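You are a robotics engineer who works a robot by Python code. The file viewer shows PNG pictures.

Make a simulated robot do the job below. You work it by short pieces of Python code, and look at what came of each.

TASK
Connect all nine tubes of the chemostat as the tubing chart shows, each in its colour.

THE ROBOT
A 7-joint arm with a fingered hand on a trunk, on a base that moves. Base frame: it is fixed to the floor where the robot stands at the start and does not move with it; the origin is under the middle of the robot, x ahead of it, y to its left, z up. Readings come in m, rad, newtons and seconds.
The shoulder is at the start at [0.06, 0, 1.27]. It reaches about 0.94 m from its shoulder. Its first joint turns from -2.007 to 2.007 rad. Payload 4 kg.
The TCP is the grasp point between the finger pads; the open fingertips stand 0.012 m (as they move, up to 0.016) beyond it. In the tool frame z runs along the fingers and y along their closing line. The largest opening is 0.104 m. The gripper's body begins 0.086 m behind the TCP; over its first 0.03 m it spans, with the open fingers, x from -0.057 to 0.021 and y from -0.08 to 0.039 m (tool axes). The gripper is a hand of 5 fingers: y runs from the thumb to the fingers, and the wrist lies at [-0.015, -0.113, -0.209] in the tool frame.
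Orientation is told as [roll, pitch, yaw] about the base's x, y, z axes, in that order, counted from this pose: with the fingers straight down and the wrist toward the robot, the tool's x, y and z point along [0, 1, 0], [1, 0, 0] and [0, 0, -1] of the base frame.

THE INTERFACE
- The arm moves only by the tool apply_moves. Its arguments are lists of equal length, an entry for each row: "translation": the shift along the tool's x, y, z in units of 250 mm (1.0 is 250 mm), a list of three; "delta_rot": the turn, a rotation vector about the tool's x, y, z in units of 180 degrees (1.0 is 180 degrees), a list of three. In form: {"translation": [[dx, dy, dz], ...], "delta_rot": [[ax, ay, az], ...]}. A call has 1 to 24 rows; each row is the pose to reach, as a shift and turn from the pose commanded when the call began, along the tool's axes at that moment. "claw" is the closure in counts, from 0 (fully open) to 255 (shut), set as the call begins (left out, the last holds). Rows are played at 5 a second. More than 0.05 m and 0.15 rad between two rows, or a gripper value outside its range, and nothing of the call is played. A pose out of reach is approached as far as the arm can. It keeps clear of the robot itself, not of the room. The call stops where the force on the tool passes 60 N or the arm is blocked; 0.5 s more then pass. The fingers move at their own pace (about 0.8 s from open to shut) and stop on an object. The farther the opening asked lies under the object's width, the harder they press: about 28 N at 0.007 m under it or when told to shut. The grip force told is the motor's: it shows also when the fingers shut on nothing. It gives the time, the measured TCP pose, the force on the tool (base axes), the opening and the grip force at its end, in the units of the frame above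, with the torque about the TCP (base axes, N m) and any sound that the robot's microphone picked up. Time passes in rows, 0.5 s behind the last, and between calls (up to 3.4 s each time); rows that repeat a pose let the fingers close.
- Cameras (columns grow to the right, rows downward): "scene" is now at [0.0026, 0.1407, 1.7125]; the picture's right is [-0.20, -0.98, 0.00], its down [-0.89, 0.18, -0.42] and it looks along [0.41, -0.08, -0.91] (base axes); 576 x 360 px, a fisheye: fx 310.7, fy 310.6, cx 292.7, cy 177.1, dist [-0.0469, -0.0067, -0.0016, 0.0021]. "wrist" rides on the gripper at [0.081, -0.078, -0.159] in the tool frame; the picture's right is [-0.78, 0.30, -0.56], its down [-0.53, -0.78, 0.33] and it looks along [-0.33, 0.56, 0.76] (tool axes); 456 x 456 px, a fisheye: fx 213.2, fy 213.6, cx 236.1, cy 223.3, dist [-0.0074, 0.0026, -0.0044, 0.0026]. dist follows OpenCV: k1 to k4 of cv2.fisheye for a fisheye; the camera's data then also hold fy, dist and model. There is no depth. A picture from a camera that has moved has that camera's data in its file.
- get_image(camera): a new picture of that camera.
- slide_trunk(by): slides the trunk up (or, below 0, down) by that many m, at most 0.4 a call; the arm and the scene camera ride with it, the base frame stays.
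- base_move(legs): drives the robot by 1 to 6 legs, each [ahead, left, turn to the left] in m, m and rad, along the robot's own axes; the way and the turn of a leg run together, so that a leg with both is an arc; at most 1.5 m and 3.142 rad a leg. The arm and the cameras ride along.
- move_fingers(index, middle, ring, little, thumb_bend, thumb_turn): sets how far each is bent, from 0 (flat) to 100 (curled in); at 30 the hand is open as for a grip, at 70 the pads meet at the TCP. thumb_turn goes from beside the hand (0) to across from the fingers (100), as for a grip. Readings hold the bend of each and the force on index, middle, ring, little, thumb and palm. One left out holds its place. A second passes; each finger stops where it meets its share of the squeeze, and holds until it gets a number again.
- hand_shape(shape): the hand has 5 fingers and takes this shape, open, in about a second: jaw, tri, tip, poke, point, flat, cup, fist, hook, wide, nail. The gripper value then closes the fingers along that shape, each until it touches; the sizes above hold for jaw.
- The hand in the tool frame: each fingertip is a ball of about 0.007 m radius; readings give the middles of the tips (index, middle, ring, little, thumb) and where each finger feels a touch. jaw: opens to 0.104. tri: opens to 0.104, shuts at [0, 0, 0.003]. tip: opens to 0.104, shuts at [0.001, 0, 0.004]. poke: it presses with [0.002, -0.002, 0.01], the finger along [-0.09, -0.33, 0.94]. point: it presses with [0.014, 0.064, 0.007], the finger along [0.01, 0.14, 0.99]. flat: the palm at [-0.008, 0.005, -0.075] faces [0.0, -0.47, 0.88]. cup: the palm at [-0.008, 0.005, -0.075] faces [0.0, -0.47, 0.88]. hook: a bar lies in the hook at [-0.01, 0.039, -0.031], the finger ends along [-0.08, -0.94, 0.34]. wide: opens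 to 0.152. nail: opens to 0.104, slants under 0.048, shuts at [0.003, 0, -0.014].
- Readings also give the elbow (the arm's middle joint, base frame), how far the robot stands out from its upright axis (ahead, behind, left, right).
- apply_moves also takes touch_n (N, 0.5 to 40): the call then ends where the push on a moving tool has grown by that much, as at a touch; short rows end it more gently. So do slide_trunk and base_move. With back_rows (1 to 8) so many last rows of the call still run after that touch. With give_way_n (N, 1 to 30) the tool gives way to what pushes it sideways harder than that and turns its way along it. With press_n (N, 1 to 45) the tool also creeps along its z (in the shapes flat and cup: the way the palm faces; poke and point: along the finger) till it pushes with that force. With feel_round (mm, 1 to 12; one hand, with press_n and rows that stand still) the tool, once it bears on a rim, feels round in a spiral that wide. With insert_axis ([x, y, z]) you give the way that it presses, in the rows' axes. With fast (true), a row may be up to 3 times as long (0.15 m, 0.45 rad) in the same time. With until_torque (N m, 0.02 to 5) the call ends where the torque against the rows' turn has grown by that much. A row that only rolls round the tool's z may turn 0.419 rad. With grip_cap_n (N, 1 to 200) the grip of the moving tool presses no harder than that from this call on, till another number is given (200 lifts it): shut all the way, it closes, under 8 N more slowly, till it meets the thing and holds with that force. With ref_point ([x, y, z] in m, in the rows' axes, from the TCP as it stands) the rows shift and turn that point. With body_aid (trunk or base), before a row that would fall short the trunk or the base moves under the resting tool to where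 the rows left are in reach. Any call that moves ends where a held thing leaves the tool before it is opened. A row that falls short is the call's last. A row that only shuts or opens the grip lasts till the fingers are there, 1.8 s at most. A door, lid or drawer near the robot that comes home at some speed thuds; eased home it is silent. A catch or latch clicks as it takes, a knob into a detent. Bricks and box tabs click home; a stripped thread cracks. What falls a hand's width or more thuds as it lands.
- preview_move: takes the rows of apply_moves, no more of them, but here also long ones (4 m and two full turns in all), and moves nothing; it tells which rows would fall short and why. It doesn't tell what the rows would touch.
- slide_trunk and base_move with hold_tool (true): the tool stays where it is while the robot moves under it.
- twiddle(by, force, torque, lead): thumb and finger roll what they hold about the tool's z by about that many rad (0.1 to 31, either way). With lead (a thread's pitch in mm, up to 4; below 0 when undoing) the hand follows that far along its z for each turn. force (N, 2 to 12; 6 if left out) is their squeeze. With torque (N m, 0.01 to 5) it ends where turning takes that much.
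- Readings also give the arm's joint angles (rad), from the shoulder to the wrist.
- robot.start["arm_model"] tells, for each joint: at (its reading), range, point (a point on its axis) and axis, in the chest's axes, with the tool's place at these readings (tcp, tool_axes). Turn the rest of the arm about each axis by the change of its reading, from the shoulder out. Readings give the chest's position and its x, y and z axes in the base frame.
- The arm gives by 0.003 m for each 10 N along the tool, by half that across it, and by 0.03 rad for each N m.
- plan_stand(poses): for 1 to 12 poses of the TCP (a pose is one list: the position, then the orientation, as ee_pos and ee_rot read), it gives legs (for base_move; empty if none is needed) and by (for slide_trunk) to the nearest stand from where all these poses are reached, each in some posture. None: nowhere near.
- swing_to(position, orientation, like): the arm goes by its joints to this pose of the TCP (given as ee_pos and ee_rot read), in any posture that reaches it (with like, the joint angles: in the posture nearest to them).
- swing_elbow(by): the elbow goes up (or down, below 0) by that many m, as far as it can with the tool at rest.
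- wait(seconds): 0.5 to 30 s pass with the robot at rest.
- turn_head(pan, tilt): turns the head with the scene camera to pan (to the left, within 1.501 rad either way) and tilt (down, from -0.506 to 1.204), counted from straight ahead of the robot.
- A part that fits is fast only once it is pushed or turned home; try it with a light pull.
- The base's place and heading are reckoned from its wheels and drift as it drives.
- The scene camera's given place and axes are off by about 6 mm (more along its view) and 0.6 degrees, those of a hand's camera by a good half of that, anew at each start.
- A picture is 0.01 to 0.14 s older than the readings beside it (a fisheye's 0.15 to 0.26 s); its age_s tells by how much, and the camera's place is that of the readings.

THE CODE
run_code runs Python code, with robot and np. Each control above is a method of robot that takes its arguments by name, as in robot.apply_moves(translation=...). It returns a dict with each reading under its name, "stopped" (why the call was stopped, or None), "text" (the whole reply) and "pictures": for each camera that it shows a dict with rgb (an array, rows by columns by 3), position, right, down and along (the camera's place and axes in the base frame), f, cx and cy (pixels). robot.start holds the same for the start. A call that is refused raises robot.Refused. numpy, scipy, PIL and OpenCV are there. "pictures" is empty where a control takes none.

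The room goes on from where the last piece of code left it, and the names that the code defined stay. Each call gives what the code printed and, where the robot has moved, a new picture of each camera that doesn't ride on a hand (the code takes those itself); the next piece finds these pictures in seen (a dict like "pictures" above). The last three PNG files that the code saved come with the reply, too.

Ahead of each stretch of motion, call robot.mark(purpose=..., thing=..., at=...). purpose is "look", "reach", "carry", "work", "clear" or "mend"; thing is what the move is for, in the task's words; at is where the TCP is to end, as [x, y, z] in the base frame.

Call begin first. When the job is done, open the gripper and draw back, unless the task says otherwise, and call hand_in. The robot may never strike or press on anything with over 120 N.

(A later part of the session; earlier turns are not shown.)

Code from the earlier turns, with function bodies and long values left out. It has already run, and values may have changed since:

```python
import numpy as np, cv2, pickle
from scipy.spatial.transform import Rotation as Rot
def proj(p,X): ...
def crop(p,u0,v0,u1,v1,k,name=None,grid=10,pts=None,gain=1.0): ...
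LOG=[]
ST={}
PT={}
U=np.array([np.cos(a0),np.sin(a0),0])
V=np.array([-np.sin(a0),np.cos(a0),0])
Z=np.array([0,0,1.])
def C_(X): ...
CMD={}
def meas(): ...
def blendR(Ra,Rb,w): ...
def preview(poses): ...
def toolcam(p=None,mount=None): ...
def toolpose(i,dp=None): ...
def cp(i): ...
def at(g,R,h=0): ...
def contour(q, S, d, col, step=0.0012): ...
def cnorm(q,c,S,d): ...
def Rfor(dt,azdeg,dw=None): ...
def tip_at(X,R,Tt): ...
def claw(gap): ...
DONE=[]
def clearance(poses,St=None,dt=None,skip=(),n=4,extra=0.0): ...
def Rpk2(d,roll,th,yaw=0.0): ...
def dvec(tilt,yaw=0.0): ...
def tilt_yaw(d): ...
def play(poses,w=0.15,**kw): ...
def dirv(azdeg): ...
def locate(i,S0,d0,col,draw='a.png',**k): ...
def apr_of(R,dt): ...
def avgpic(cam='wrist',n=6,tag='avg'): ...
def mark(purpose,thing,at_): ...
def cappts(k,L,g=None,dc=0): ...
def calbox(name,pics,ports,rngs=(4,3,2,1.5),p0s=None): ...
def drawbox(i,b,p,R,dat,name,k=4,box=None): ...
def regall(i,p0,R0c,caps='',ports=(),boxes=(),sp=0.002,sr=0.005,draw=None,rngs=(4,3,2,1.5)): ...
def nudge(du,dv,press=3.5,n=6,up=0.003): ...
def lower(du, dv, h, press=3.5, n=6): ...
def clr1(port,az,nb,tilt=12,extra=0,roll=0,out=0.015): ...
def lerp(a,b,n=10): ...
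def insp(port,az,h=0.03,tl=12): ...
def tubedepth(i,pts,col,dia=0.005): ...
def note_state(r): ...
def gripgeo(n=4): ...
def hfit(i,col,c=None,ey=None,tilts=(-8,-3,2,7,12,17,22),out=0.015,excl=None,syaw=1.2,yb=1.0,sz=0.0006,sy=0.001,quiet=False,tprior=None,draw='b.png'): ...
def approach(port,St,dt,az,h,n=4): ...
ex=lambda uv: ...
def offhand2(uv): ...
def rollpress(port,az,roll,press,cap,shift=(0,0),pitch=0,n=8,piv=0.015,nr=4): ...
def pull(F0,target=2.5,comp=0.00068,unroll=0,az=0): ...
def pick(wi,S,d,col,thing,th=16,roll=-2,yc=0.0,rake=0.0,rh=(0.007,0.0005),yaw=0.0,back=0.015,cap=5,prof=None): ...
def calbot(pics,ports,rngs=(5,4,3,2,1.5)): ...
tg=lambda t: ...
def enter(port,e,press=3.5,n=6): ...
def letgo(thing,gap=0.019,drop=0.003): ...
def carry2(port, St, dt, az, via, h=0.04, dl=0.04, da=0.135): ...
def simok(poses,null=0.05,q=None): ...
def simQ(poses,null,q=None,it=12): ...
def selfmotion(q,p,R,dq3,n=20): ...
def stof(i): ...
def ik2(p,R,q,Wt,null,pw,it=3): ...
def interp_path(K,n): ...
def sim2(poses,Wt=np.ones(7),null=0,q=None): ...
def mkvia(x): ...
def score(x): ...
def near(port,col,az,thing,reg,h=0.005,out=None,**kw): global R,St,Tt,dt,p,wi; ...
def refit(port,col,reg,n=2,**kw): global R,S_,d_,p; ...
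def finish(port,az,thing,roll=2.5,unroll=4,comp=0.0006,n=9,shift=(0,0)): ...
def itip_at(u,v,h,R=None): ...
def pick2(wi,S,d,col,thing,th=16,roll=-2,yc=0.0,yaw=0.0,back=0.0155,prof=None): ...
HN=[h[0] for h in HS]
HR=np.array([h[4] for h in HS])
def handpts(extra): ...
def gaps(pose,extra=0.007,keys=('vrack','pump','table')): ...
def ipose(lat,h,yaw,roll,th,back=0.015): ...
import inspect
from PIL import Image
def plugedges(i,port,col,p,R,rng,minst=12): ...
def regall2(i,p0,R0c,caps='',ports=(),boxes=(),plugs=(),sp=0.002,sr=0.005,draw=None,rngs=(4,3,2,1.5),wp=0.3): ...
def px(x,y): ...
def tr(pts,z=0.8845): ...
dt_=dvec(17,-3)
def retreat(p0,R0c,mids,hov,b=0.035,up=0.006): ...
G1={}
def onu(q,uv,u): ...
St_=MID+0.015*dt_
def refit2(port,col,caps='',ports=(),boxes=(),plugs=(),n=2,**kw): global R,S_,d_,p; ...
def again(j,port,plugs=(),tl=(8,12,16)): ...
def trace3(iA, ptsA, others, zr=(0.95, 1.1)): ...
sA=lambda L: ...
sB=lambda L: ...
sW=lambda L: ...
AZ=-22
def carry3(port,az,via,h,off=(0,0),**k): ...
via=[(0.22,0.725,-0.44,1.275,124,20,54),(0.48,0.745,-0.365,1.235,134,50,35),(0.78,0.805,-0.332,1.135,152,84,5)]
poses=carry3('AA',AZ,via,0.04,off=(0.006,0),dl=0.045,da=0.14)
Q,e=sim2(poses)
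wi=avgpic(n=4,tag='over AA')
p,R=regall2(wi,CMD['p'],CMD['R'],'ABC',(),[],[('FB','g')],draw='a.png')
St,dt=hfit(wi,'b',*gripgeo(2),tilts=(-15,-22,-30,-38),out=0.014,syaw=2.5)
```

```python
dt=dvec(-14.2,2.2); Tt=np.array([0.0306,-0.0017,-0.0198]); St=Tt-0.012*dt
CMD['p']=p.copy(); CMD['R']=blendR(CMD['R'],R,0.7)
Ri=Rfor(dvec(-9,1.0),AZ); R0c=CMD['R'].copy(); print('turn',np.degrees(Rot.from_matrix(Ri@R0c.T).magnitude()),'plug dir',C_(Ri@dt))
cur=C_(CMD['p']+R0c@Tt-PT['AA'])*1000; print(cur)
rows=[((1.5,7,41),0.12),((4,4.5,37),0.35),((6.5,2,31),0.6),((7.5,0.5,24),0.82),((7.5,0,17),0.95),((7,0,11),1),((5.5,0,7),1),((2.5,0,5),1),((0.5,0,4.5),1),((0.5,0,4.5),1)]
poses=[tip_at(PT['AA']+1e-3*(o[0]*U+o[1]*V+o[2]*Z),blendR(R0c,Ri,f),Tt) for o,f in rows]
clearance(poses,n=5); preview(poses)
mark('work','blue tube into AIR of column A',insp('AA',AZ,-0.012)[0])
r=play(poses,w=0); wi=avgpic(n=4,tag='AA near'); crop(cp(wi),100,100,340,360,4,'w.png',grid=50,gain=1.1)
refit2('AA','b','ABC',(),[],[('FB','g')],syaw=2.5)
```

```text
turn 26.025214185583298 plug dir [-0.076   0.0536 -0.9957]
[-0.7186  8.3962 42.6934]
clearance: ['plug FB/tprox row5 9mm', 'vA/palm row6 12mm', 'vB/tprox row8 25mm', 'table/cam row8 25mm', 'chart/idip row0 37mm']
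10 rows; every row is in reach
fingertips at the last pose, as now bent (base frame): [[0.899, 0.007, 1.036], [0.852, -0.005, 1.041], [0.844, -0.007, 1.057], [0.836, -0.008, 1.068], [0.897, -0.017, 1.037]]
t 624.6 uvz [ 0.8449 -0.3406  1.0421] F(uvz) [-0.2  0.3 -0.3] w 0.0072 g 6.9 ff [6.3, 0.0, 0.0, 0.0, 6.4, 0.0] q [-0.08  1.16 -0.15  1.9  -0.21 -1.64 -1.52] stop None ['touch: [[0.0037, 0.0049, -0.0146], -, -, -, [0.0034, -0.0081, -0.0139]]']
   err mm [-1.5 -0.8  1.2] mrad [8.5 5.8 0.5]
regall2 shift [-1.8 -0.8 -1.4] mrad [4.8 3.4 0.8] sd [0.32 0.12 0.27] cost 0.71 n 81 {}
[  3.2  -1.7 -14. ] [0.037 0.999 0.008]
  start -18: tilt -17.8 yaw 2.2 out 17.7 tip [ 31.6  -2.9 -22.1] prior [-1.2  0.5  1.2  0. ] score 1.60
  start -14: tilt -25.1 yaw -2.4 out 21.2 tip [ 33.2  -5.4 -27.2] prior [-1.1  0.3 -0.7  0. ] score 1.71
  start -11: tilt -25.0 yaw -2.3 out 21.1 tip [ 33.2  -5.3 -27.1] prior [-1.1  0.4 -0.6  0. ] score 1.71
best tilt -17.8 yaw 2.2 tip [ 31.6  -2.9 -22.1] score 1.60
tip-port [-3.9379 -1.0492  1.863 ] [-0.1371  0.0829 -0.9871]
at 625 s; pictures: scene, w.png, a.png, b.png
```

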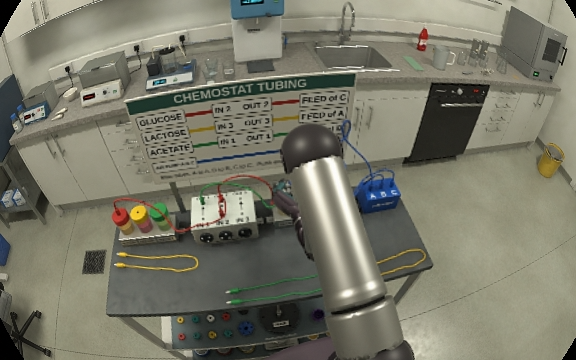

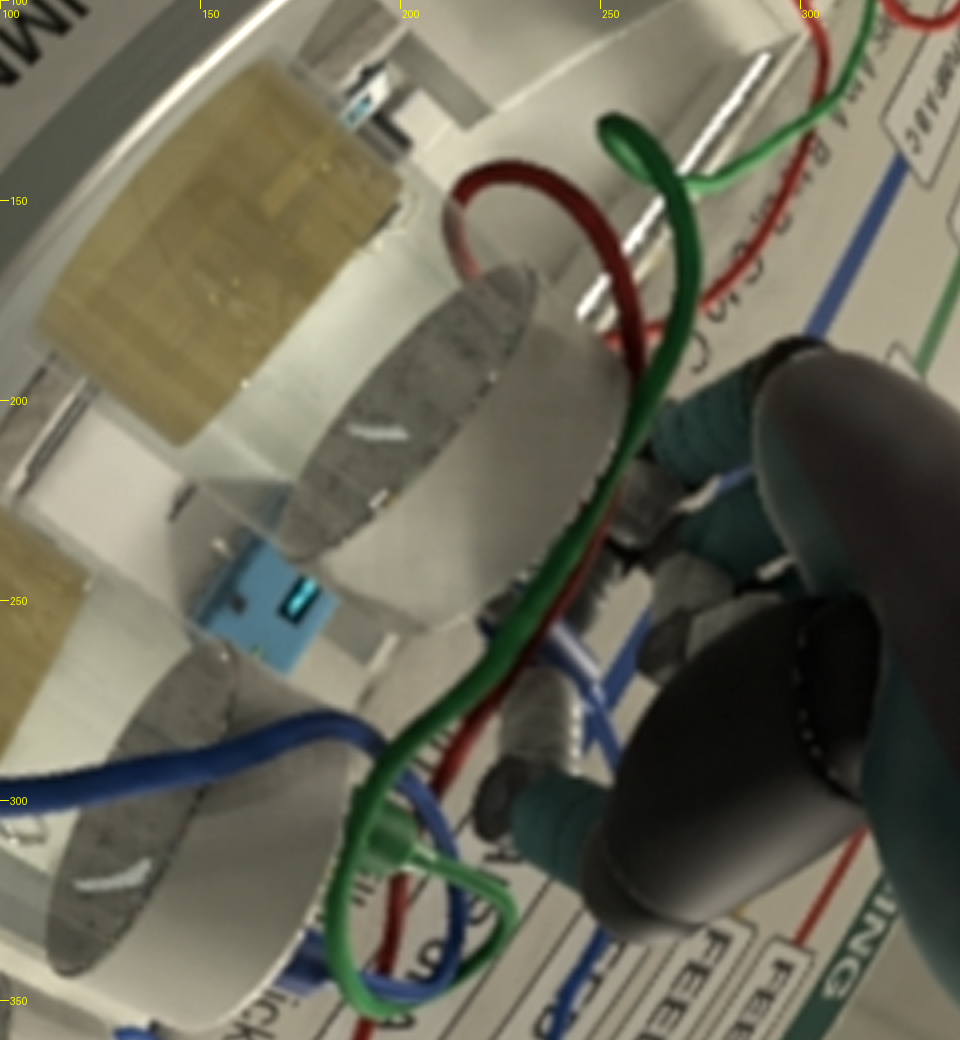

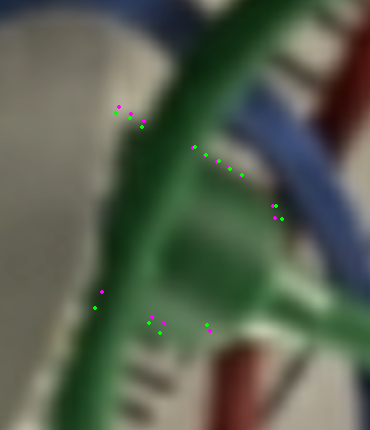

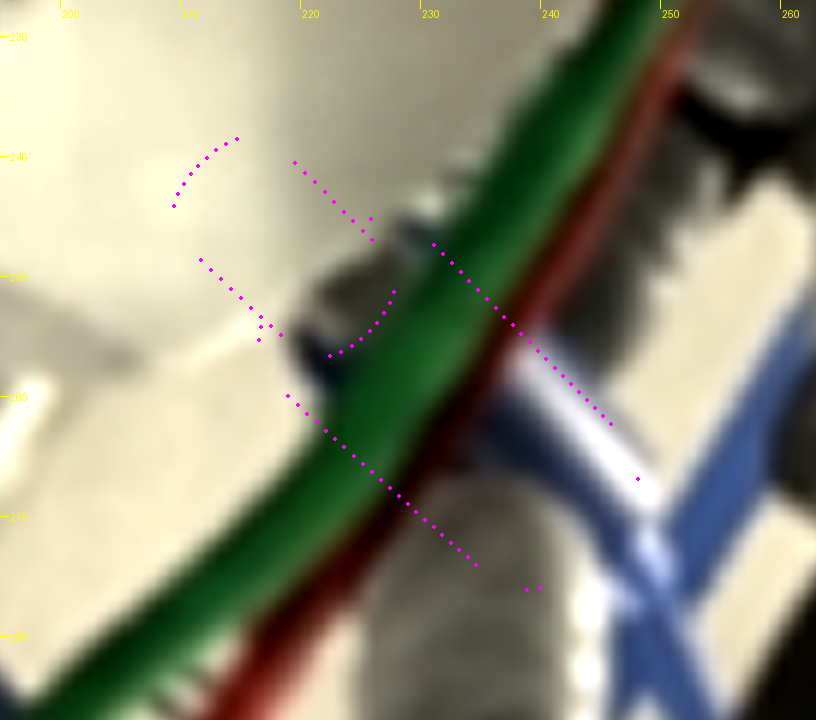

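```python
from PIL import ImageDraw
def side(ids,box,k,models,name,col='b',gain=1.6):
    W=(box[2]-box[0])*k; I=Image.new('RGB',(W*len(ids),(box[3]-box[1])*k))
    for j,i in enumerate(ids):
        J=crop(LOG[i],*box,k,grid=0,gain=gain); D_=ImageDraw.Draw(J); tc=toolcam(LOG[i])
        for (S1,d1),c in zip(models,[(255,0,255),(0,255,255),(255,255,0)]):
            cc=contour(tc,S1,d1,col,0.0015); uv,n=cnorm(tc,cc,S1,d1); uv=np.vstack([uv,proj(tc,np.array([S1-s*d1 for s in np.arange(0.026,0.042,0.002)]))])
            for x,y in (uv-box[:2])*k: D_.ellipse([x-1.5,y-1.5,x+1.5,y+1.5],fill=c)
        I.paste(J,(W*j,0))
    I.save(name)
cpin=St-((St-np.array([0.003,-0.003,-0.0135]))@dt)*dt
M=[(cpin+((St-cpin)@dt)*dvec(t,2.2),dvec(t,2.2)) for t in (-14.2,-20)]
side([273,wi],(206,234,264,292),14,M,'a.png'); side([273,wi],(206,234,264,292),14,[],'b.png')
for c_ in ('ABC','AB','A'):
    pa,Ra=regall2(wi,CMD['p'],CMD['R'],c_); print(c_,np.round(C_(pa+Ra@Tt-PT['AA'])*1000,1))
pa,Ra=regall(wi,CMD['p'],CMD['R'],'AB',draw='w.png')
```

```text
regall2 shift [-2.  -0.8 -1.4] mrad [4.8 2.2 1.7] sd [0.34 0.17 0.32] cost 0.63 n 67 {}
ABC [-1.6 -0.7  3.2]
regall2 shift [ 2.9 -0.1  1.2] mrad [-1.6 -1.2  3.3] sd [0.35 0.27 0.37] cost 0.93 n 48 {}
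AB [ 3.4 -0.2  5.7]
regall2 shift [-1.5 -0.5 -0. ] mrad [0.5 0.6 0.2] sd [0.52 0.46 2.  ] cost 0.35 n 21 {}
A [-1.  -0.5  4.5]
regall shift [ 2.9 -0.1  1.2] mrad [-1.6 -1.2  3.3] sd [0.35 0.27 0.37] cost 0.93 n 48 {}
at 625 s; pictures: a.png, b.png, w.png
```

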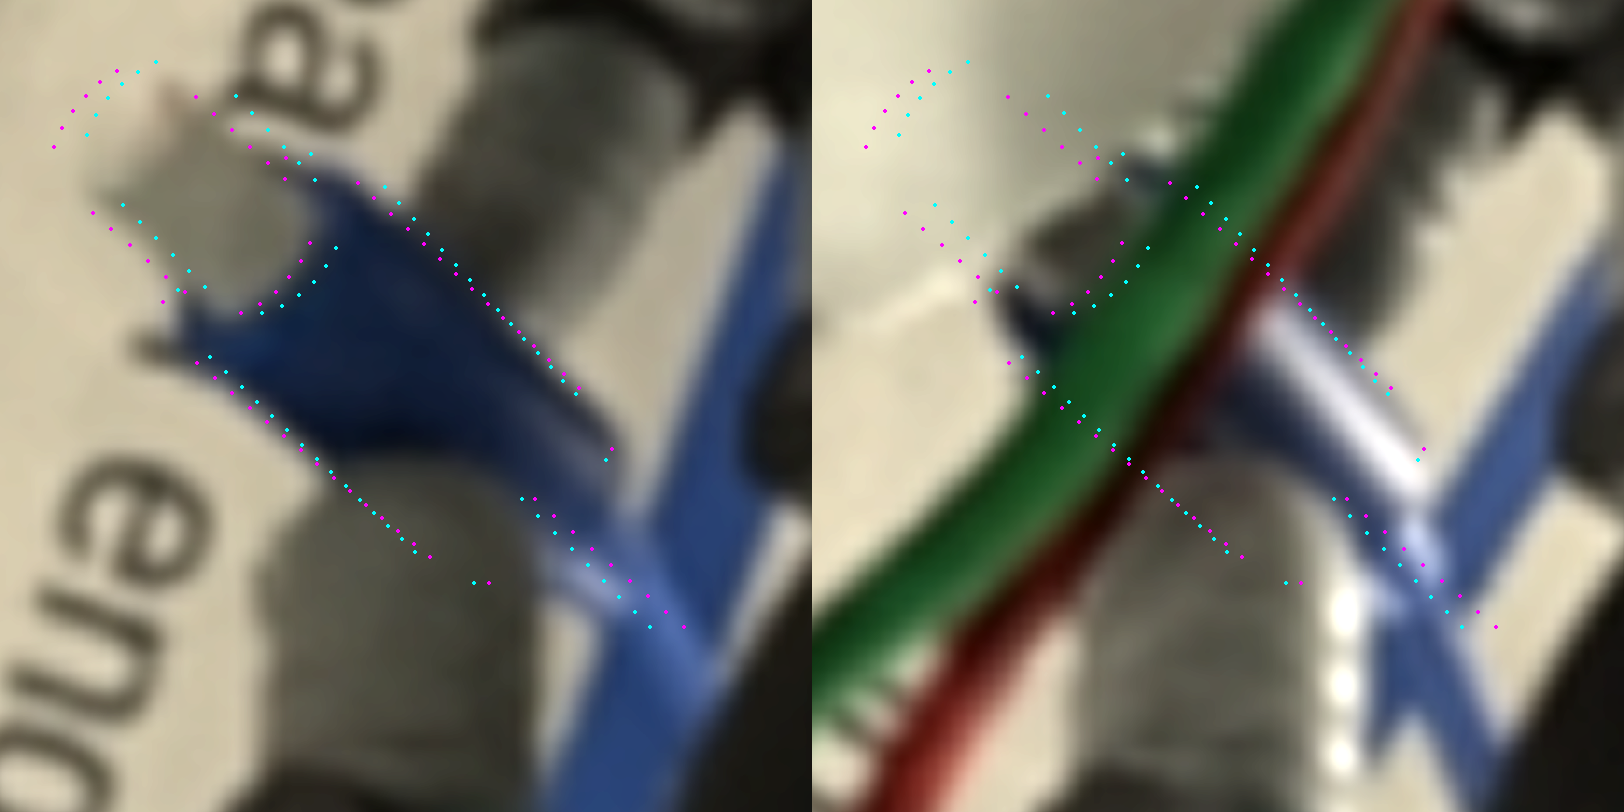

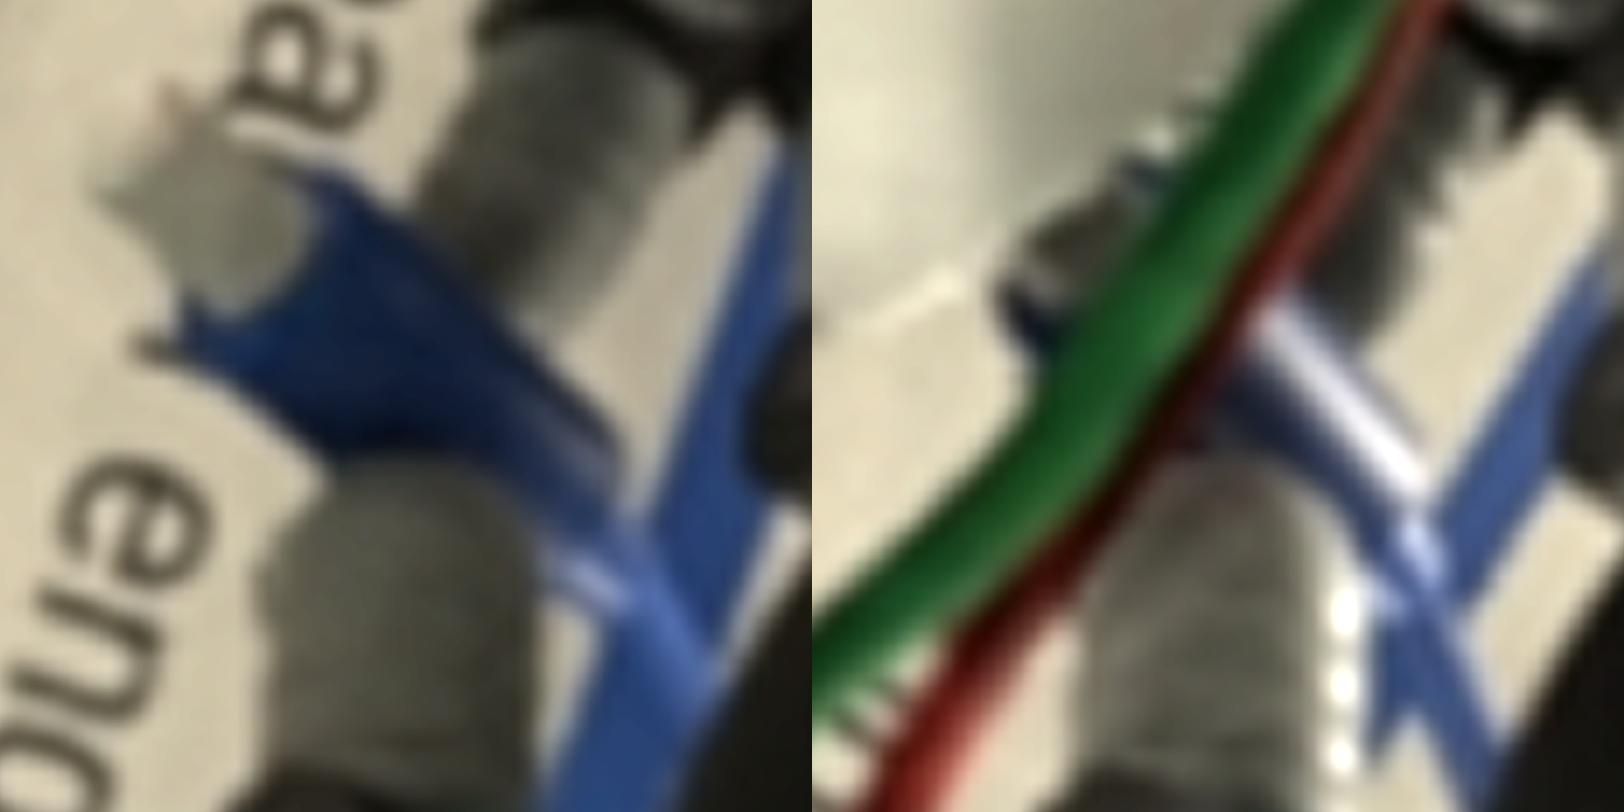

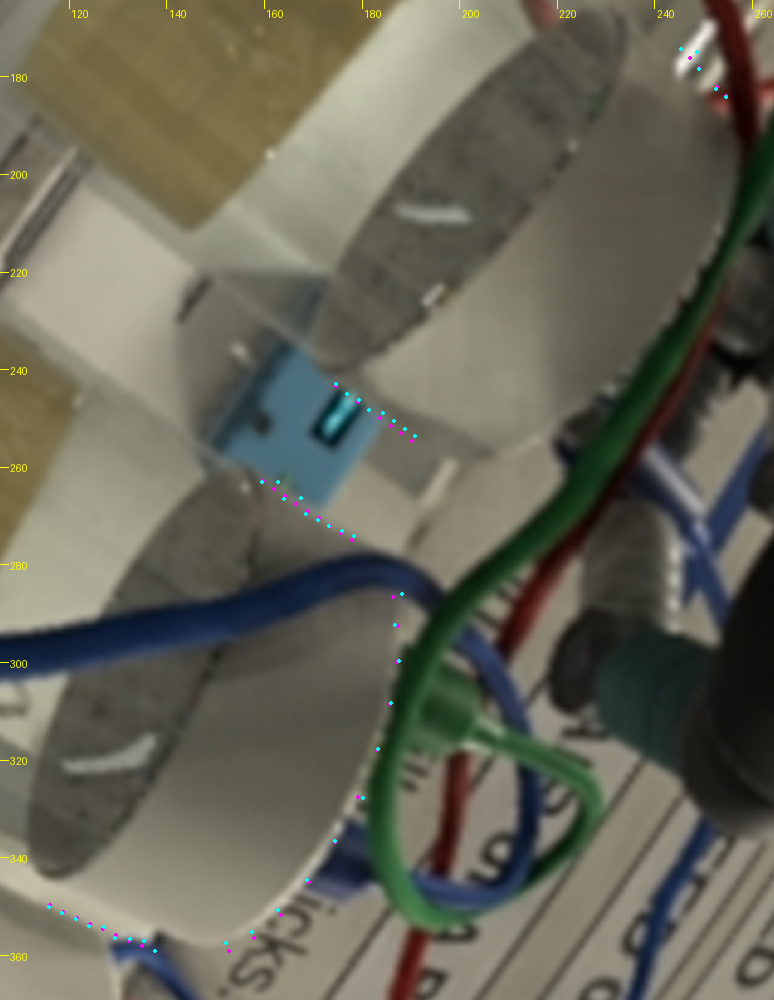

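```python
crop(cp(wi),0,0,456,456,2,'w.png')
for caps_,bx,pl in (('ABC',['pump'],[]),('ABC',[],[('AB','b'),('FB','g')]),('AC',['pump'],[('AB','b')]),('ABC',['pump'],[('AB','b'),('FB','g')])):
    pa,Ra=regall2(wi,CMD['p'],CMD['R'],caps_,(),bx,pl); print(caps_,bx,pl,np.round(C_(pa+Ra@Tt-PT['AA'])*1000,1))
pa,Ra=regall2(wi,CMD['p'],CMD['R'],'ABC',(),['pump'],[('AB','b'),('FB','g')])
# draw caps as predicted
tc=toolcam(LOG[wi]); box=(100,150,290,400); k=4
I=crop(LOG[wi],*box,k,grid=0,gain=1.2); D_=ImageDraw.Draw(I)
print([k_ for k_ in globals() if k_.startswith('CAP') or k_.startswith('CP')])
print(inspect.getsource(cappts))
```

```text
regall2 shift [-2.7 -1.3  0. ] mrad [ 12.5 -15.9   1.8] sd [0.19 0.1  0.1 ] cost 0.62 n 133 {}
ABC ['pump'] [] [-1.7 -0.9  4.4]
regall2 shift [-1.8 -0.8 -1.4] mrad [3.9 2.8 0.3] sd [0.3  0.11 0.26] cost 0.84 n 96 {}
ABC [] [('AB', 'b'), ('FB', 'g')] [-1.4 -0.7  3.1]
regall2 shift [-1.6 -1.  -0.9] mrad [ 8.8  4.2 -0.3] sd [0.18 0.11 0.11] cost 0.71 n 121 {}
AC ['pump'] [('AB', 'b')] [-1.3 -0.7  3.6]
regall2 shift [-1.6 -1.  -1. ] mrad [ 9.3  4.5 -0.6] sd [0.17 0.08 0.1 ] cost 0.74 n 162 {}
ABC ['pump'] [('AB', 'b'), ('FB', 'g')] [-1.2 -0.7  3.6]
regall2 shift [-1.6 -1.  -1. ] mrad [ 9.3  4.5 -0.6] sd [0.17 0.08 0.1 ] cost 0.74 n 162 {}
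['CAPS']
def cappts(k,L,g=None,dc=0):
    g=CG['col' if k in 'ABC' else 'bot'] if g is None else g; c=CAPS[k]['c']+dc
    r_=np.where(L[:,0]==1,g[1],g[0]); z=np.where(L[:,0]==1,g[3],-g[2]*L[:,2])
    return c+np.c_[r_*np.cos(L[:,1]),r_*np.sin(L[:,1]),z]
at 625 s; pictures: w.png
```

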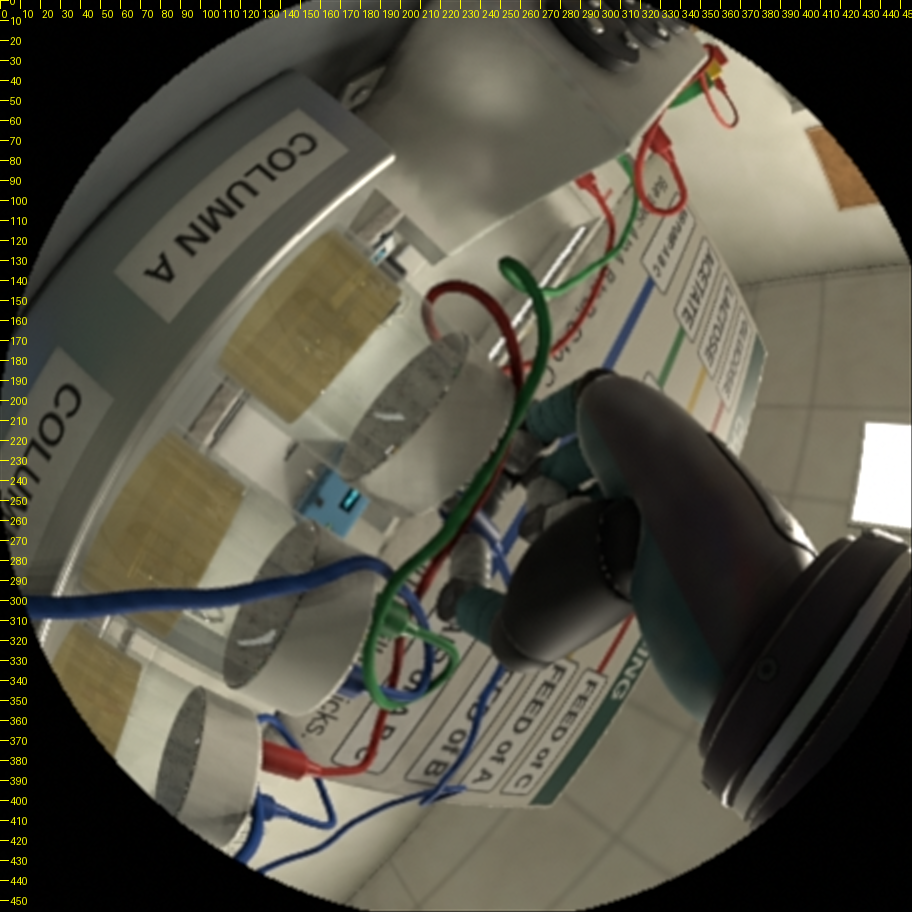

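```python
p,R=pa,Ra
def enter(port,e,press=3.5,n=6,**kw):
    z0=meas()[0][2]; p0,R0c=CMD['p'].copy(),CMD['R'].copy(); sh=-e[0]*U-e[1]*V; h=e[2]
    r=play([(p0+0.8*sh-0.25*h*Z,R0c),(p0+sh-0.6*h*Z,R0c),(p0+sh-0.85*h*Z,R0c)]+[(p0+sh-h*Z,R0c)]*n,press_n=press,insert_axis=((-Z)@CMD['R']).tolist(),**kw)
    dz=z0-meas()[0][2]; CMD['p'][2]=p0[2]-dz-0.00055*max(r['mean force'][2],0)
    print('depth by readings %.1f mm'%((dz-h)*1000),r['fingertips'][0],r['fingertips'][4],r.get('heard')); return dz-h
dep=enter('AA',np.array([-0.0021,-0.0003,0.0037]),press=3.0,n=5,claw=255,grip_cap_n=7)
wi=avgpic(n=4,tag='AA set')
LM=('ABC',(),['pump'],[('AB','b'),('FB','g')])
p,R=regall2(wi,*toolpose(wi)[:2],*LM); dt=dvec(-17,2.2); St=cpin+((St-cpin)@dvec(-14.2,2.2))*dt; Tt=St+0.012*dt
print('tip',np.round(C_(p+R@Tt-PT['AA'])*1000,1),'grip',np.round(C_(p+R@cpin-PT['AA'])*1000,1))
side([wi-1,wi],(206,234,264,292),14,M,'a.png')
```

```text
t 626.8 uvz [ 0.8475 -0.3419  1.0338] F(uvz) [0.2 0.1 2.8] w 0.0071 g 7.3 ff [6.1, 0.0, 0.0, 0.0, 6.3, 0.1] q [-0.08  1.19 -0.15  1.88 -0.21 -1.64 -1.52] stop None ['mean force: [0.42, -0.72, 1.82]', 'touch: [[0.0029, 0.0056, -0.0128], -, -, -, [0.0017, -0.0082, -0.0141]]']
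depth by readings 4.6 mm [0.0041, 0.0098, -0.0124] [0.0015, -0.0134, -0.0152] None
regall2 shift [ 0.   0.4 -2.2] mrad [ 0.8  1.9 -4.2] sd [0.15 0.07 0.1 ] cost 0.49 n 155 {}
tip [-0.3 -0.6 -4.6] grip [ 3.2 -2.9 23.4]
at 627 s; pictures: scene, a.png
```

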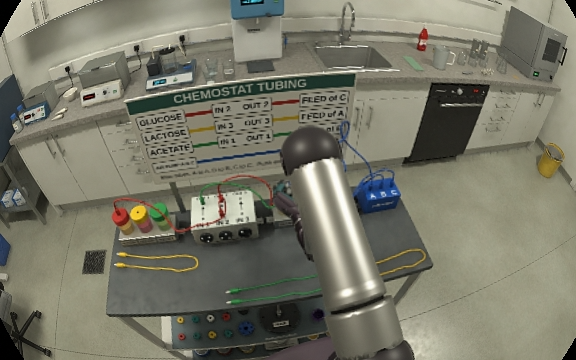

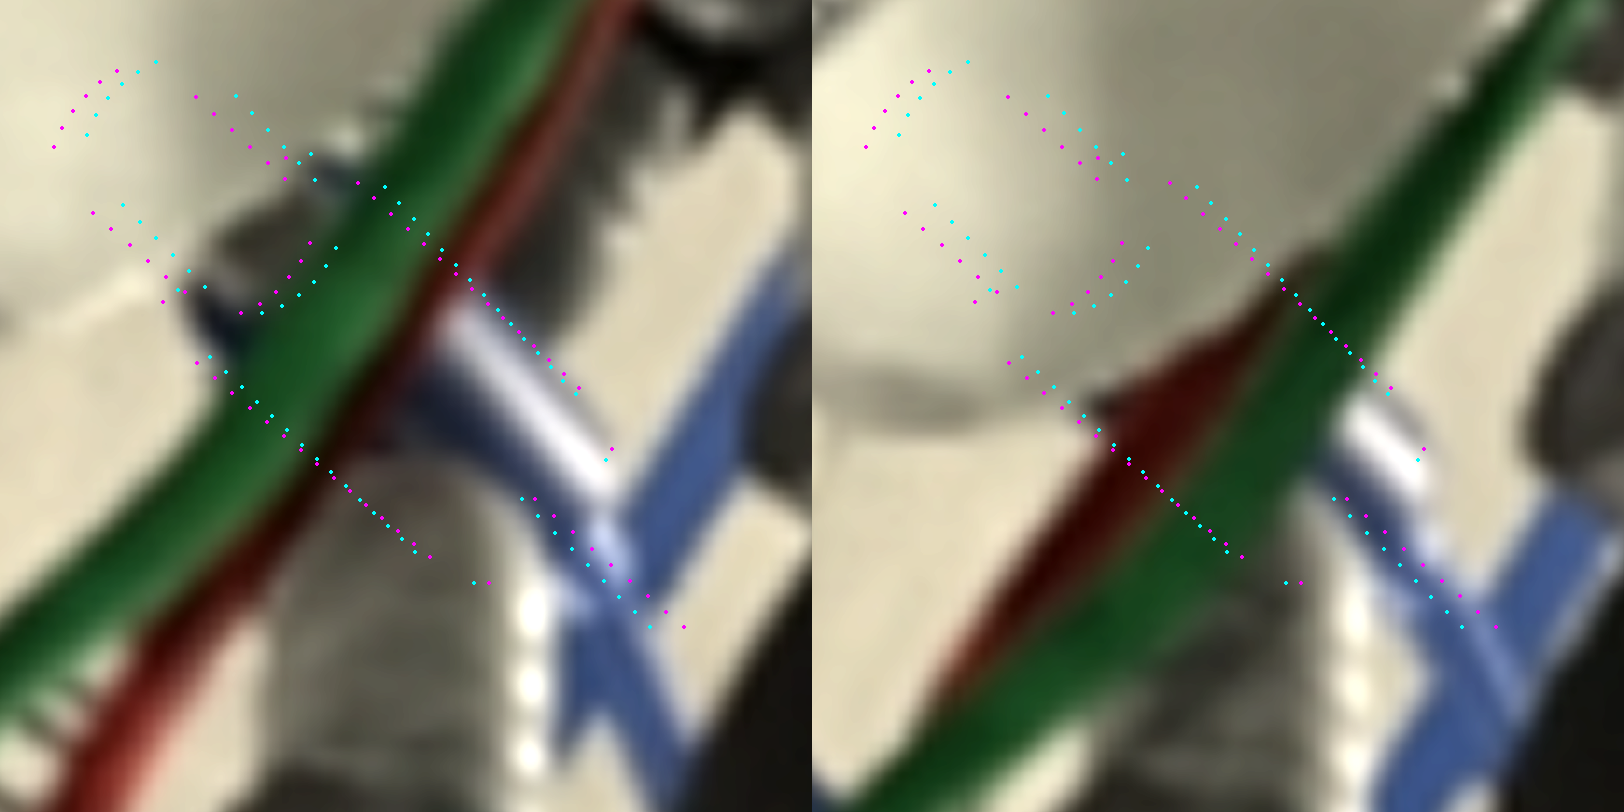

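```python
r=rollpress('AA',AZ,1.5,3.5,7,shift=(-0.003,0.0022),pitch=19,n=7,piv=0.015,nr=6)
wi=avgpic(n=4,tag='AA righted'); crop(cp(wi),100,100,340,360,4,'w.png',grid=50,gain=1.1)
p,R=regall2(wi,*toolpose(wi)[:2],*LM); c_,e_=gripgeo(1)
print('grip',np.round(C_(p+R@cpin-PT['AA'])*1000,1),np.round(c_*1000,1),np.round(e_,3),'vertical in tool',np.round(tilt_yaw((-Z)@R),1))
dv=(-Z)@R; side([wi],(200,234,264,292),14,[(cpin+0.0155*dv,dv)],'a.png')
```

```text
t 628.8 uvz [ 0.8431 -0.3396  1.0273] F(uvz) [ 0.8 -0.7  0.5] w 0.0057 g 3.0 ff [4.6, 0.0, 0.0, 0.0, 5.0, 0.0] q [-0.05  1.   -0.13  1.97 -0.3  -1.3  -1.29] stop None ['touch: [[0.0033, 0.0047, -0.0122], -, -, -, [0.0018, -0.0079, -0.0136]]']
sank 1.7 [0.0043, 0.009, -0.0133] [0.0015, -0.0134, -0.0152] M about grip uvz [-0.022 -0.031 -0.028] heard None
regall2 shift [ 0.7 -0.4 -2.3] mrad [ 2.   1.  -2.7] sd [0.18 0.06 0.07] cost 0.80 n 220 {}
grip [-0.2 -0.7 21.1] [  2.6  -1.6 -12.9] [0.124 0.989 0.084] vertical in tool [10.6 -0.8]
at 629 s; pictures: scene, w.png, a.png
```

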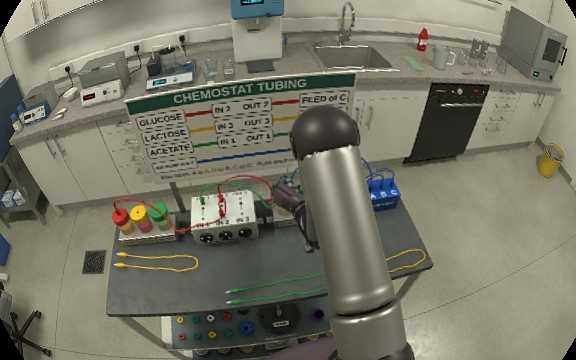

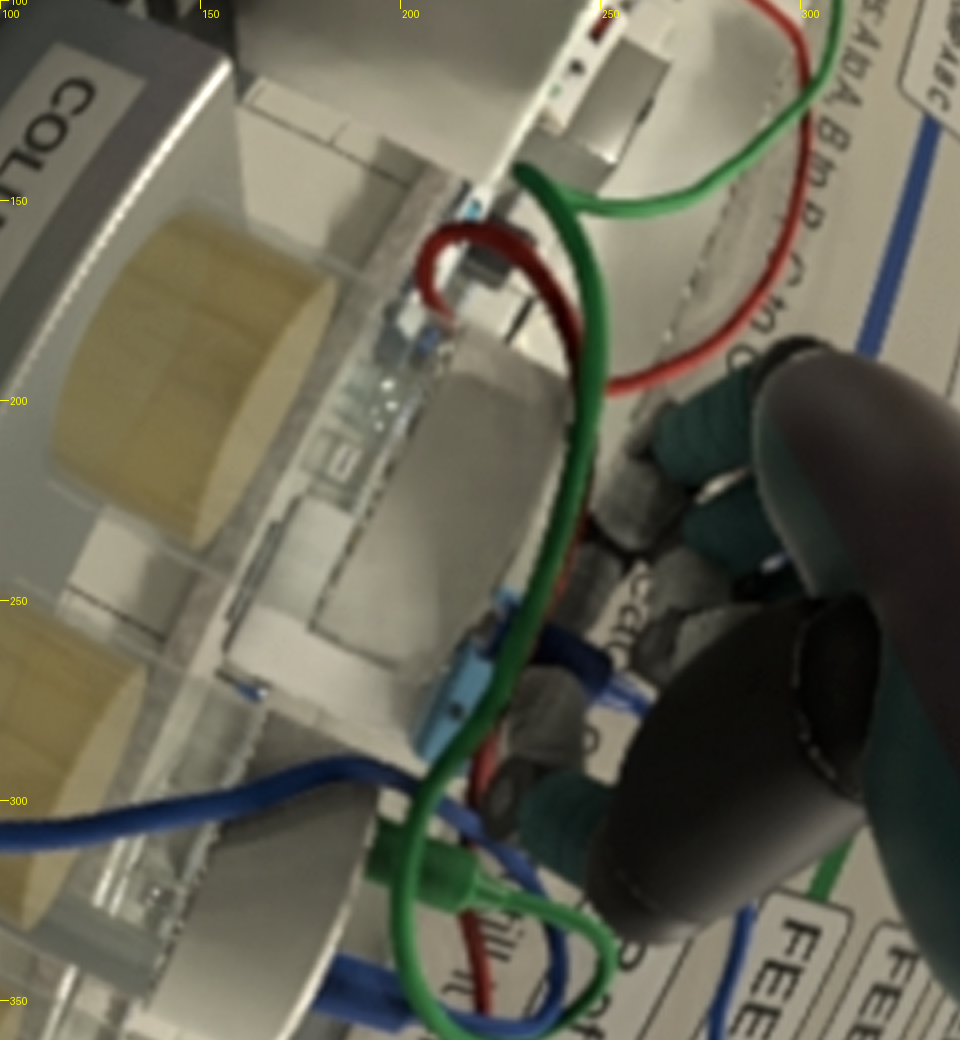

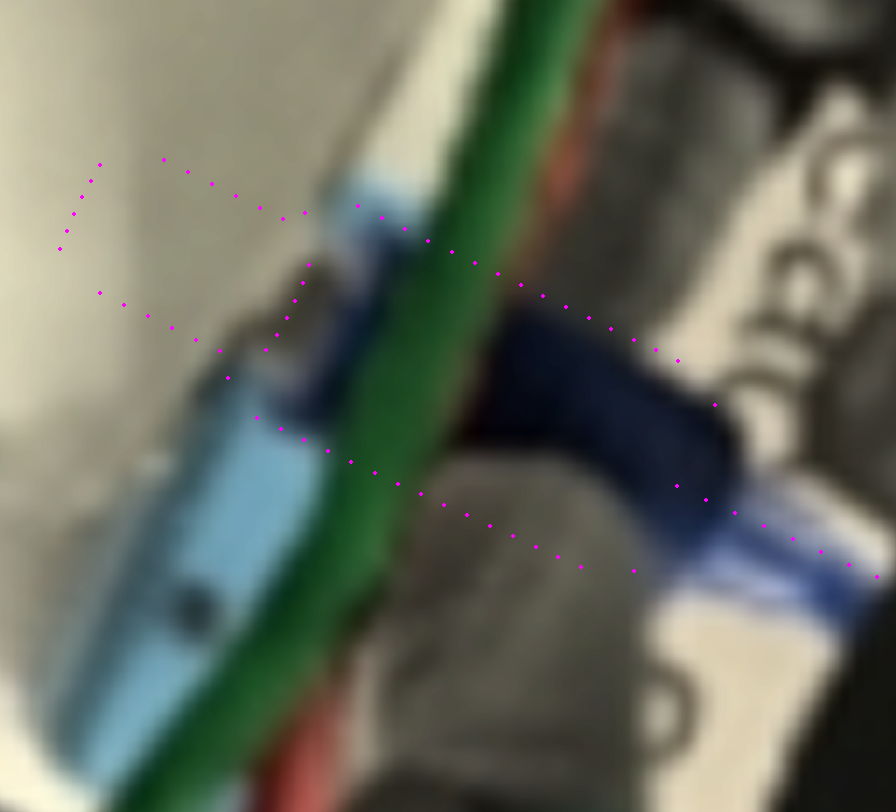

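```python
r=finish('AA',AZ,'blue tube in AIR of column A',roll=2.5,n=9,unroll=4)
wi=avgpic(n=3,tag='AA home'); crop(cp(wi),100,100,340,360,4,'w.png',grid=50,gain=1.1)
p,R=regall2(wi,*toolpose(wi)[:2],*LM); c_,e_=gripgeo(1)
print('grip',np.round(C_(p+R@c_-PT['AA'])*1000,1),np.round(c_*1000,1),np.round(e_,3),DONE)
```

```text
t 630.9 uvz [ 0.8454 -0.3393  1.0163] F(uvz) [ 0.1 -1.2 18.4] w 0.0051 g 24.0 ff [21.0, 0.0, 0.0, 0.1, 22.0, 0.0] q [-0.04  1.06 -0.12  1.94 -0.3  -1.36 -1.28] stop None ['mean force: [-0.16, -1.16, 12.55]', 'touch: [[0.0029, 0.0045, -0.0135], -, -, -, [0.0018, -0.0072, -0.0145]]', 'heard: snap']
sank 11.1 [0.0043, 0.009, -0.0133] [-0.0006, -0.0106, -0.0157] M about grip uvz [ 0.037 -0.04   0.013] heard snap
t 632.4 uvz [ 0.845  -0.338   1.0205] F(uvz) [ 0.3 -0.6 -6.6] w 0.0051 g 9.0 ff [8.9, 0.1, 0.0, 0.0, 10.1, 0.0] q [-0.06  1.02 -0.14  1.96 -0.29 -1.29 -1.31] stop None ['mean force: [-0.8, -0.92, -5.93]', 'touch: [[0.0037, 0.0048, -0.0131], -, -, -, [0.0035, -0.0077, -0.0146]]']
   err mm [-1.4  0.2 -8.7] mrad [1.9 5.2 4. ]
rose 4.2 None mean F [-0.8, -0.92, -5.93] [0.0031, 0.0091, -0.0136]
regall2 shift [-0.6 -0.1 -2.8] mrad [ 0.2 -3.2 -0.8] sd [0.15 0.06 0.08] cost 0.66 n 201 {}
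grip [-1.2  1.6 13.6] [  3.6  -1.5 -13.8] [-0.058  0.997  0.045] ['OUT2', 'FC', 'AC', 'PC', 'IN2', 'GLU', 'AB', 'PB', 'FB', 'OUT1', 'PA', 'AA']
at 632 s; pictures: scene, w.png
```

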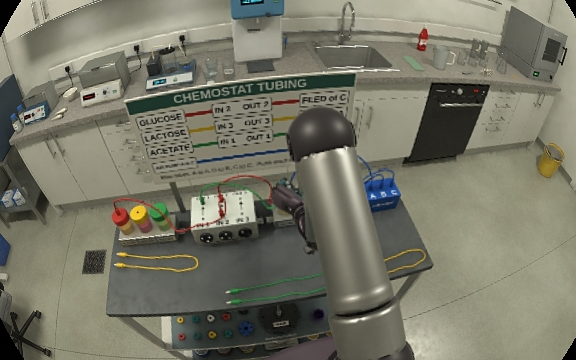

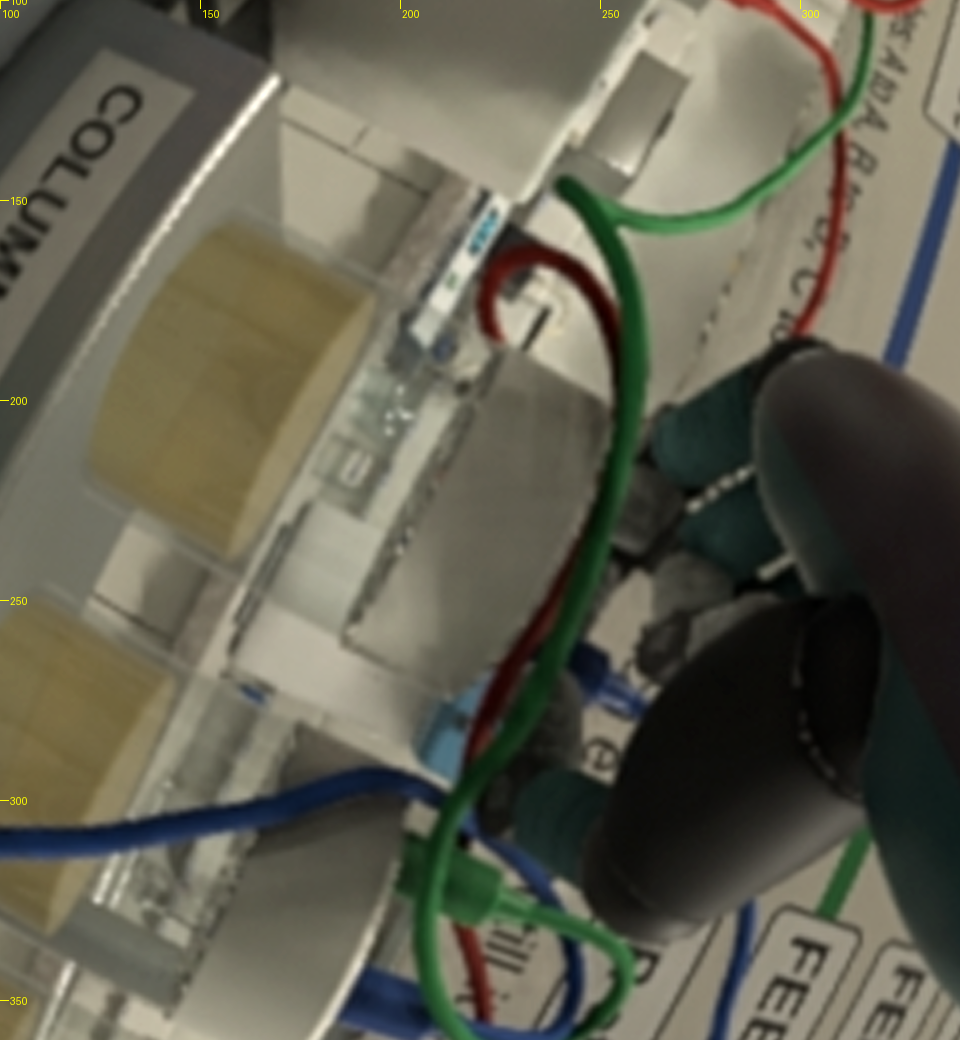

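```python
X=handpts(0.007)
for n_,x,r_ in zip(HN,X,HR): print(n_,np.round(x*1000,1),r_)
def nb(S,d,S2,d2,roll,th,rake,yc=-0.0028,extra=0.007,back=0.016):
    Rp=Rpk2(d,roll,th); ey=Rp[:,1]*[1,1,0]; ey/=np.linalg.norm(ey); g=S-back*d+yc*ey; g[2]=0.8888
    pp,RR=at(g-rake*ey,Rp,-0.001); X=pp+handpts(extra)@RR.T; o=[]
    for a,b,r0 in ((0,-0.026,0.0067),(-0.026,-0.2,0.003),(0.012,0,0.003)):
        s=np.clip((X-S2)@d2,b,a); c=S2+s[:,None]*d2; c[:,2]=0.8888 if a>=0 else 0.886
        dd=np.linalg.norm(X-c,axis=1)-HR-r0; i=np.argmin(dd); o.append('%s %.1f'%(HN[i],dd[i]*1000))
    return o,'tips u',np.round(C_(X[[HN.index('itip'),HN.index('ttip')]])[:,0],4)
for a,b in (('y2b','y2a'),('y2a','y2b'),('g1b','g1a'),('g1a','g1b')):
    Sa,da=G1[a]; Sb,db=G1[b]; da=da*[1,1,0]; da/=np.linalg.norm(da); db=db*[1,1,0]; db/=np.linalg.norm(db)
    for roll in (-3,-1,1): print(a,roll,nb(Sa,da,Sb,db,roll,17,0))
for az in (-25,-33,-40): print(az,end=' '); clearance([insp('FA',az,-0.012)],n=5)
```

```text
itip [  4.   17.  -13.5] 0.007
idip [  4.   32.6 -21. ] 0.008
ipip [  4.   47.9 -40. ] 0.009
iprox [  6.   39.1 -58. ] 0.0105
imcp [  8.  30. -70.] 0.012
ttip [  3.  -17.2 -16. ] 0.0075
tip_ [  2.  -30.9 -19. ] 0.008
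tprox [  2.  -42.9 -23. ] 0.0095
tmcp [  0.  -42.8 -45. ] 0.012
tmeta [  0. -37. -66.] 0.017
imid [  4.  41. -30.] 0.008
tbase [  0. -27. -90.] 0.014
rpip [-28.  26. -44.] 0.009
rdip [-27.  -6. -42.] 0.009
lpip [-43.  21. -53.] 0.0085
ldip [-40.  -5. -52.] 0.008
mmcp [-10.  30. -70.] 0.012
rmcp [-30.  28. -72.] 0.012
lmcp [-46.  22. -78.] 0.012
fl1 [ -15.  -65. -145.] 0.04
fl2 [ -15.  -90. -180.] 0.045
wrist [ -15. -113. -209.] 0.055
cam [  85.  -84. -168.] 0.025
camarm [  45.  -87. -172.] 0.014
palm [  6.  20. -80.] 0.018
palm [   6.   -12.5 -100. ] 0.018
palm [   6.  -45. -120.] 0.018
palm [-20.  20. -80.] 0.018
palm [ -20.   -12.5 -100. ] 0.018
palm [ -20.  -45. -120.] 0.018
palm [-40.  20. -80.] 0.018
palm [ -40.   -12.5 -100. ] 0.018
palm [ -40.  -45. -120.] 0.018
mpip [-11.  29. -40.] 0.009
mdip [-10.  -1. -36.] 0.008
y2b -3 (['idip -2.5', 'idip 6.1', 'idip 9.3'], 'tips u', array([0.5669, 0.5328]))
y2b -1 (['idip -3.4', 'idip 5.3', 'idip 8.8'], 'tips u', array([0.5669, 0.5329]))
y2b 1 (['idip -4.2', 'idip 4.6', 'idip 8.3'], 'tips u', array([0.5669, 0.5329]))
y2a -3 (['tprox -9.0', 'tprox -0.7', 'tprox 7.5'], 'tips u', array([0.6069, 0.5727]))
y2a -1 (['tprox -8.1', 'tprox 0.2', 'tprox 7.8'], 'tips u', array([0.6069, 0.5727]))
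y2a 1 (['tprox -7.1', 'tprox 1.2', 'tprox 8.3'], 'tips u', array([0.6068, 0.5728]))
g1b -3 (['idip -6.5', 'idip 4.5', 'idip 6.0'], 'tips u', array([0.5692, 0.535 ]))
g1b -1 (['idip -7.6', 'idip 3.7', 'idip 5.5'], 'tips u', array([0.5692, 0.535 ]))
g1b 1 (['idip -8.7', 'idip 3.0', 'idip 5.1'], 'tips u', array([0.5692, 0.5351]))
g1a -3 (['tip_ -12.8', 'tip_ -4.3', 'tip_ 10.1'], 'tips u', array([0.603, 0.569]))
g1a -1 (['tip_ -11.8', 'tip_ -3.5', 'tip_ 10.2'], 'tips u', array([0.603, 0.569]))
g1a 1 (['tip_ -10.8', 'tip_ -2.7', 'tip_ 10.3'], 'tips u', array([0.603 , 0.5691]))
-25 clearance: ['plug AA/tip_ row0 3mm', 'vA/itip row0 8mm', 'vB/tprox row0 35mm', 'plug FB/tprox row0 41mm', 'pump/palm row0 52mm']
-33 clearance: ['plug AA/tip_ row0 7mm', 'vA/itip row0 8mm', 'vB/tprox row0 39mm', 'plug FB/tprox row0 46mm', 'chart/idip row0 48mm']
-40 clearance: ['vA/itip row0 8mm', 'plug AA/tip_ row0 10mm', 'vB/tprox row0 43mm', 'chart/idip row0 45mm', 'pump/palm row0 47mm']
at 632 s; pictures: none, as the robot has not moved
```

```python
S,d=G1['y2b']; S=S.copy(); S[2]=0.8885; d=dirv(92.5); col='y'
Rp=Rpk2(d,-2,17); g=S-0.016*d; g[2]=0.8888
hov=at(g-0.0028*Rp[:,1]*[1,1,0],Rp,0.027); print(np.round(apr_of(Rp,dt_),1),np.round(apr_of(CMD['R'],dt_),1),C_(CMD['p']))
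p0,R0c=CMD['p']-0.003*Z,CMD['R'].copy()
mids=[(0.745,-0.325,1.04,154,84,0),(0.66,-0.375,1.02,135,55,0),(0.575,-0.445,0.96,106,16,1)]
ps=retreat(p0,R0c,mids,hov,b=0.035,up=0.01); print(len(ps)); clearance(ps,n=6); Q,e=sim2(ps); print(np.round(Q[::2],2),e); pv=preview(ps)
```

```text
[95.5  0.1  2.9] [ -52.2   82.2 -148.9] [ 0.845  -0.338   1.0229]
20
clearance: ['plug AA/ttip row0 3mm', 'vA/itip row0 14mm', 'vB/tprox row0 25mm', 'table/itip row19 27mm', 'plug FB/tprox row0 27mm', 'plug AB/tprox row0 52mm']
[[-0.06  1.02 -0.14  1.96 -0.29 -1.29 -1.31]
 [-0.1   0.97 -0.12  2.08 -0.24 -1.35 -1.35]
 [-0.06  0.81 -0.07  2.25 -0.21 -1.22 -1.22]
 [-0.02  0.69 -0.04  2.35 -0.17 -1.05 -1.08]
 [ 0.05  0.61 -0.02  2.4  -0.16 -0.85 -0.93]
 [ 0.18  0.56  0.01  2.42 -0.26 -0.69 -0.73]
 [ 0.36  0.56  0.07  2.41 -0.41 -0.58 -0.5 ]
 [ 0.59  0.61  0.15  2.4  -0.61 -0.52 -0.26]
 [ 0.85  0.73  0.24  2.36 -0.85 -0.5  -0.03]
 [ 1.04  0.89  0.27  2.31 -1.03 -0.54  0.12]
 [ 1.11  0.97  0.27  2.29 -1.11 -0.56  0.18]] 1.2161966056972597e-10
20 rows; every row is in reach
fingertips at the last pose, as now bent (base frame): [[0.688, -0.215, 0.912], [0.687, -0.243, 0.951], [0.692, -0.26, 0.954], [0.695, -0.272, 0.955], [0.668, -0.224, 0.913]]
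at 632 s; pictures: scene
```

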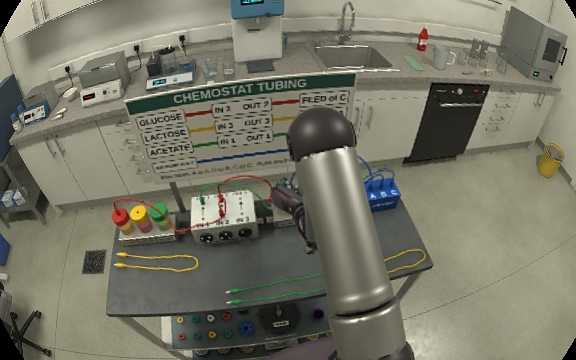

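```python
p0,R0c=letgo('blue tube in AIR of column A',gap=0.0175)
ps=retreat(p0,R0c,mids,hov,b=0.035,up=0.01)
r=play(ps[:8],w=0.5); wm=avgpic(n=2,tag='back from AA'); crop(cp(wm),0,0,456,456,2,'b.png',gain=1.1)
mark('reach','yellow tube',at(g,Rp)[0])
r=play(ps[8:],w=0.7); print(np.round(r['joint angles'],2))
wi=avgpic(n=3,tag='hover y2b'); crop(cp(wi),0,0,456,456,2,'w.png')
S,d=locate(wi,S,d,col,rng=0.012,daz=18,sz=0.0004,sd_=0.03); print(C_(S),C_(d))
Sn,dn=locate(wi,G1['y2a'][0],dirv(92),col,rng=0.008,daz=12,sz=0.0004,sd_=0.03,draw=None)
```

```text
t 633.5 uvz [ 0.8448 -0.3379  1.0168] F(uvz) [-0.4 -0.4  1.1] w 0.0194 g 0.0 ff [0.0, 0.0, 0.0, 0.0, 0.1, 0.0] q [-0.06  1.02 -0.14  1.96 -0.29 -1.29 -1.31] stop None []
   err mm [-0.2  0.1 -3.1] mrad [ 2. -0.  2.]
t 635.7 uvz [ 0.6844 -0.3712  1.0164] F(uvz) [ 0.4 -0.1 -0.3] w 0.018 g 0.1 ff [0.1, 0.0, 0.0, 0.0, 0.0, 0.0] q [ 0.04  0.62 -0.04  2.4  -0.18 -0.87 -0.92] stop None []
   err mm [-1.2 -0.6 -1.8] mrad [ 4.  -5.4  0.9]
t 639.2 uvz [ 0.5512 -0.4563  0.9002] F(uvz) [1.2 0.4 0. ] w 0.018 g 0.1 ff [0.0, 0.0, 0.1, 0.1, 0.0, 0.0] q [ 1.11  0.96  0.27  2.28 -1.11 -0.56  0.18] stop None []
   err mm [ 1.  -0.3 -1. ] mrad [-1.   0.5 -0. ]
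[ 1.11  0.96  0.27  2.28 -1.11 -0.56  0.18]
search score 1.38
lying S [ 0.5496 -0.4397  0.8886] az 93.3 el 0.5 cost 0.47
[ 0.5496 -0.4397  0.8886] [-0.0581  0.9983  0.0082]
search score 1.26
lying S [ 0.5893 -0.4375  0.8881] az 93.0 el -0.6 cost 0.59
at 639 s; pictures: scene, b.png, w.png, a.png
```

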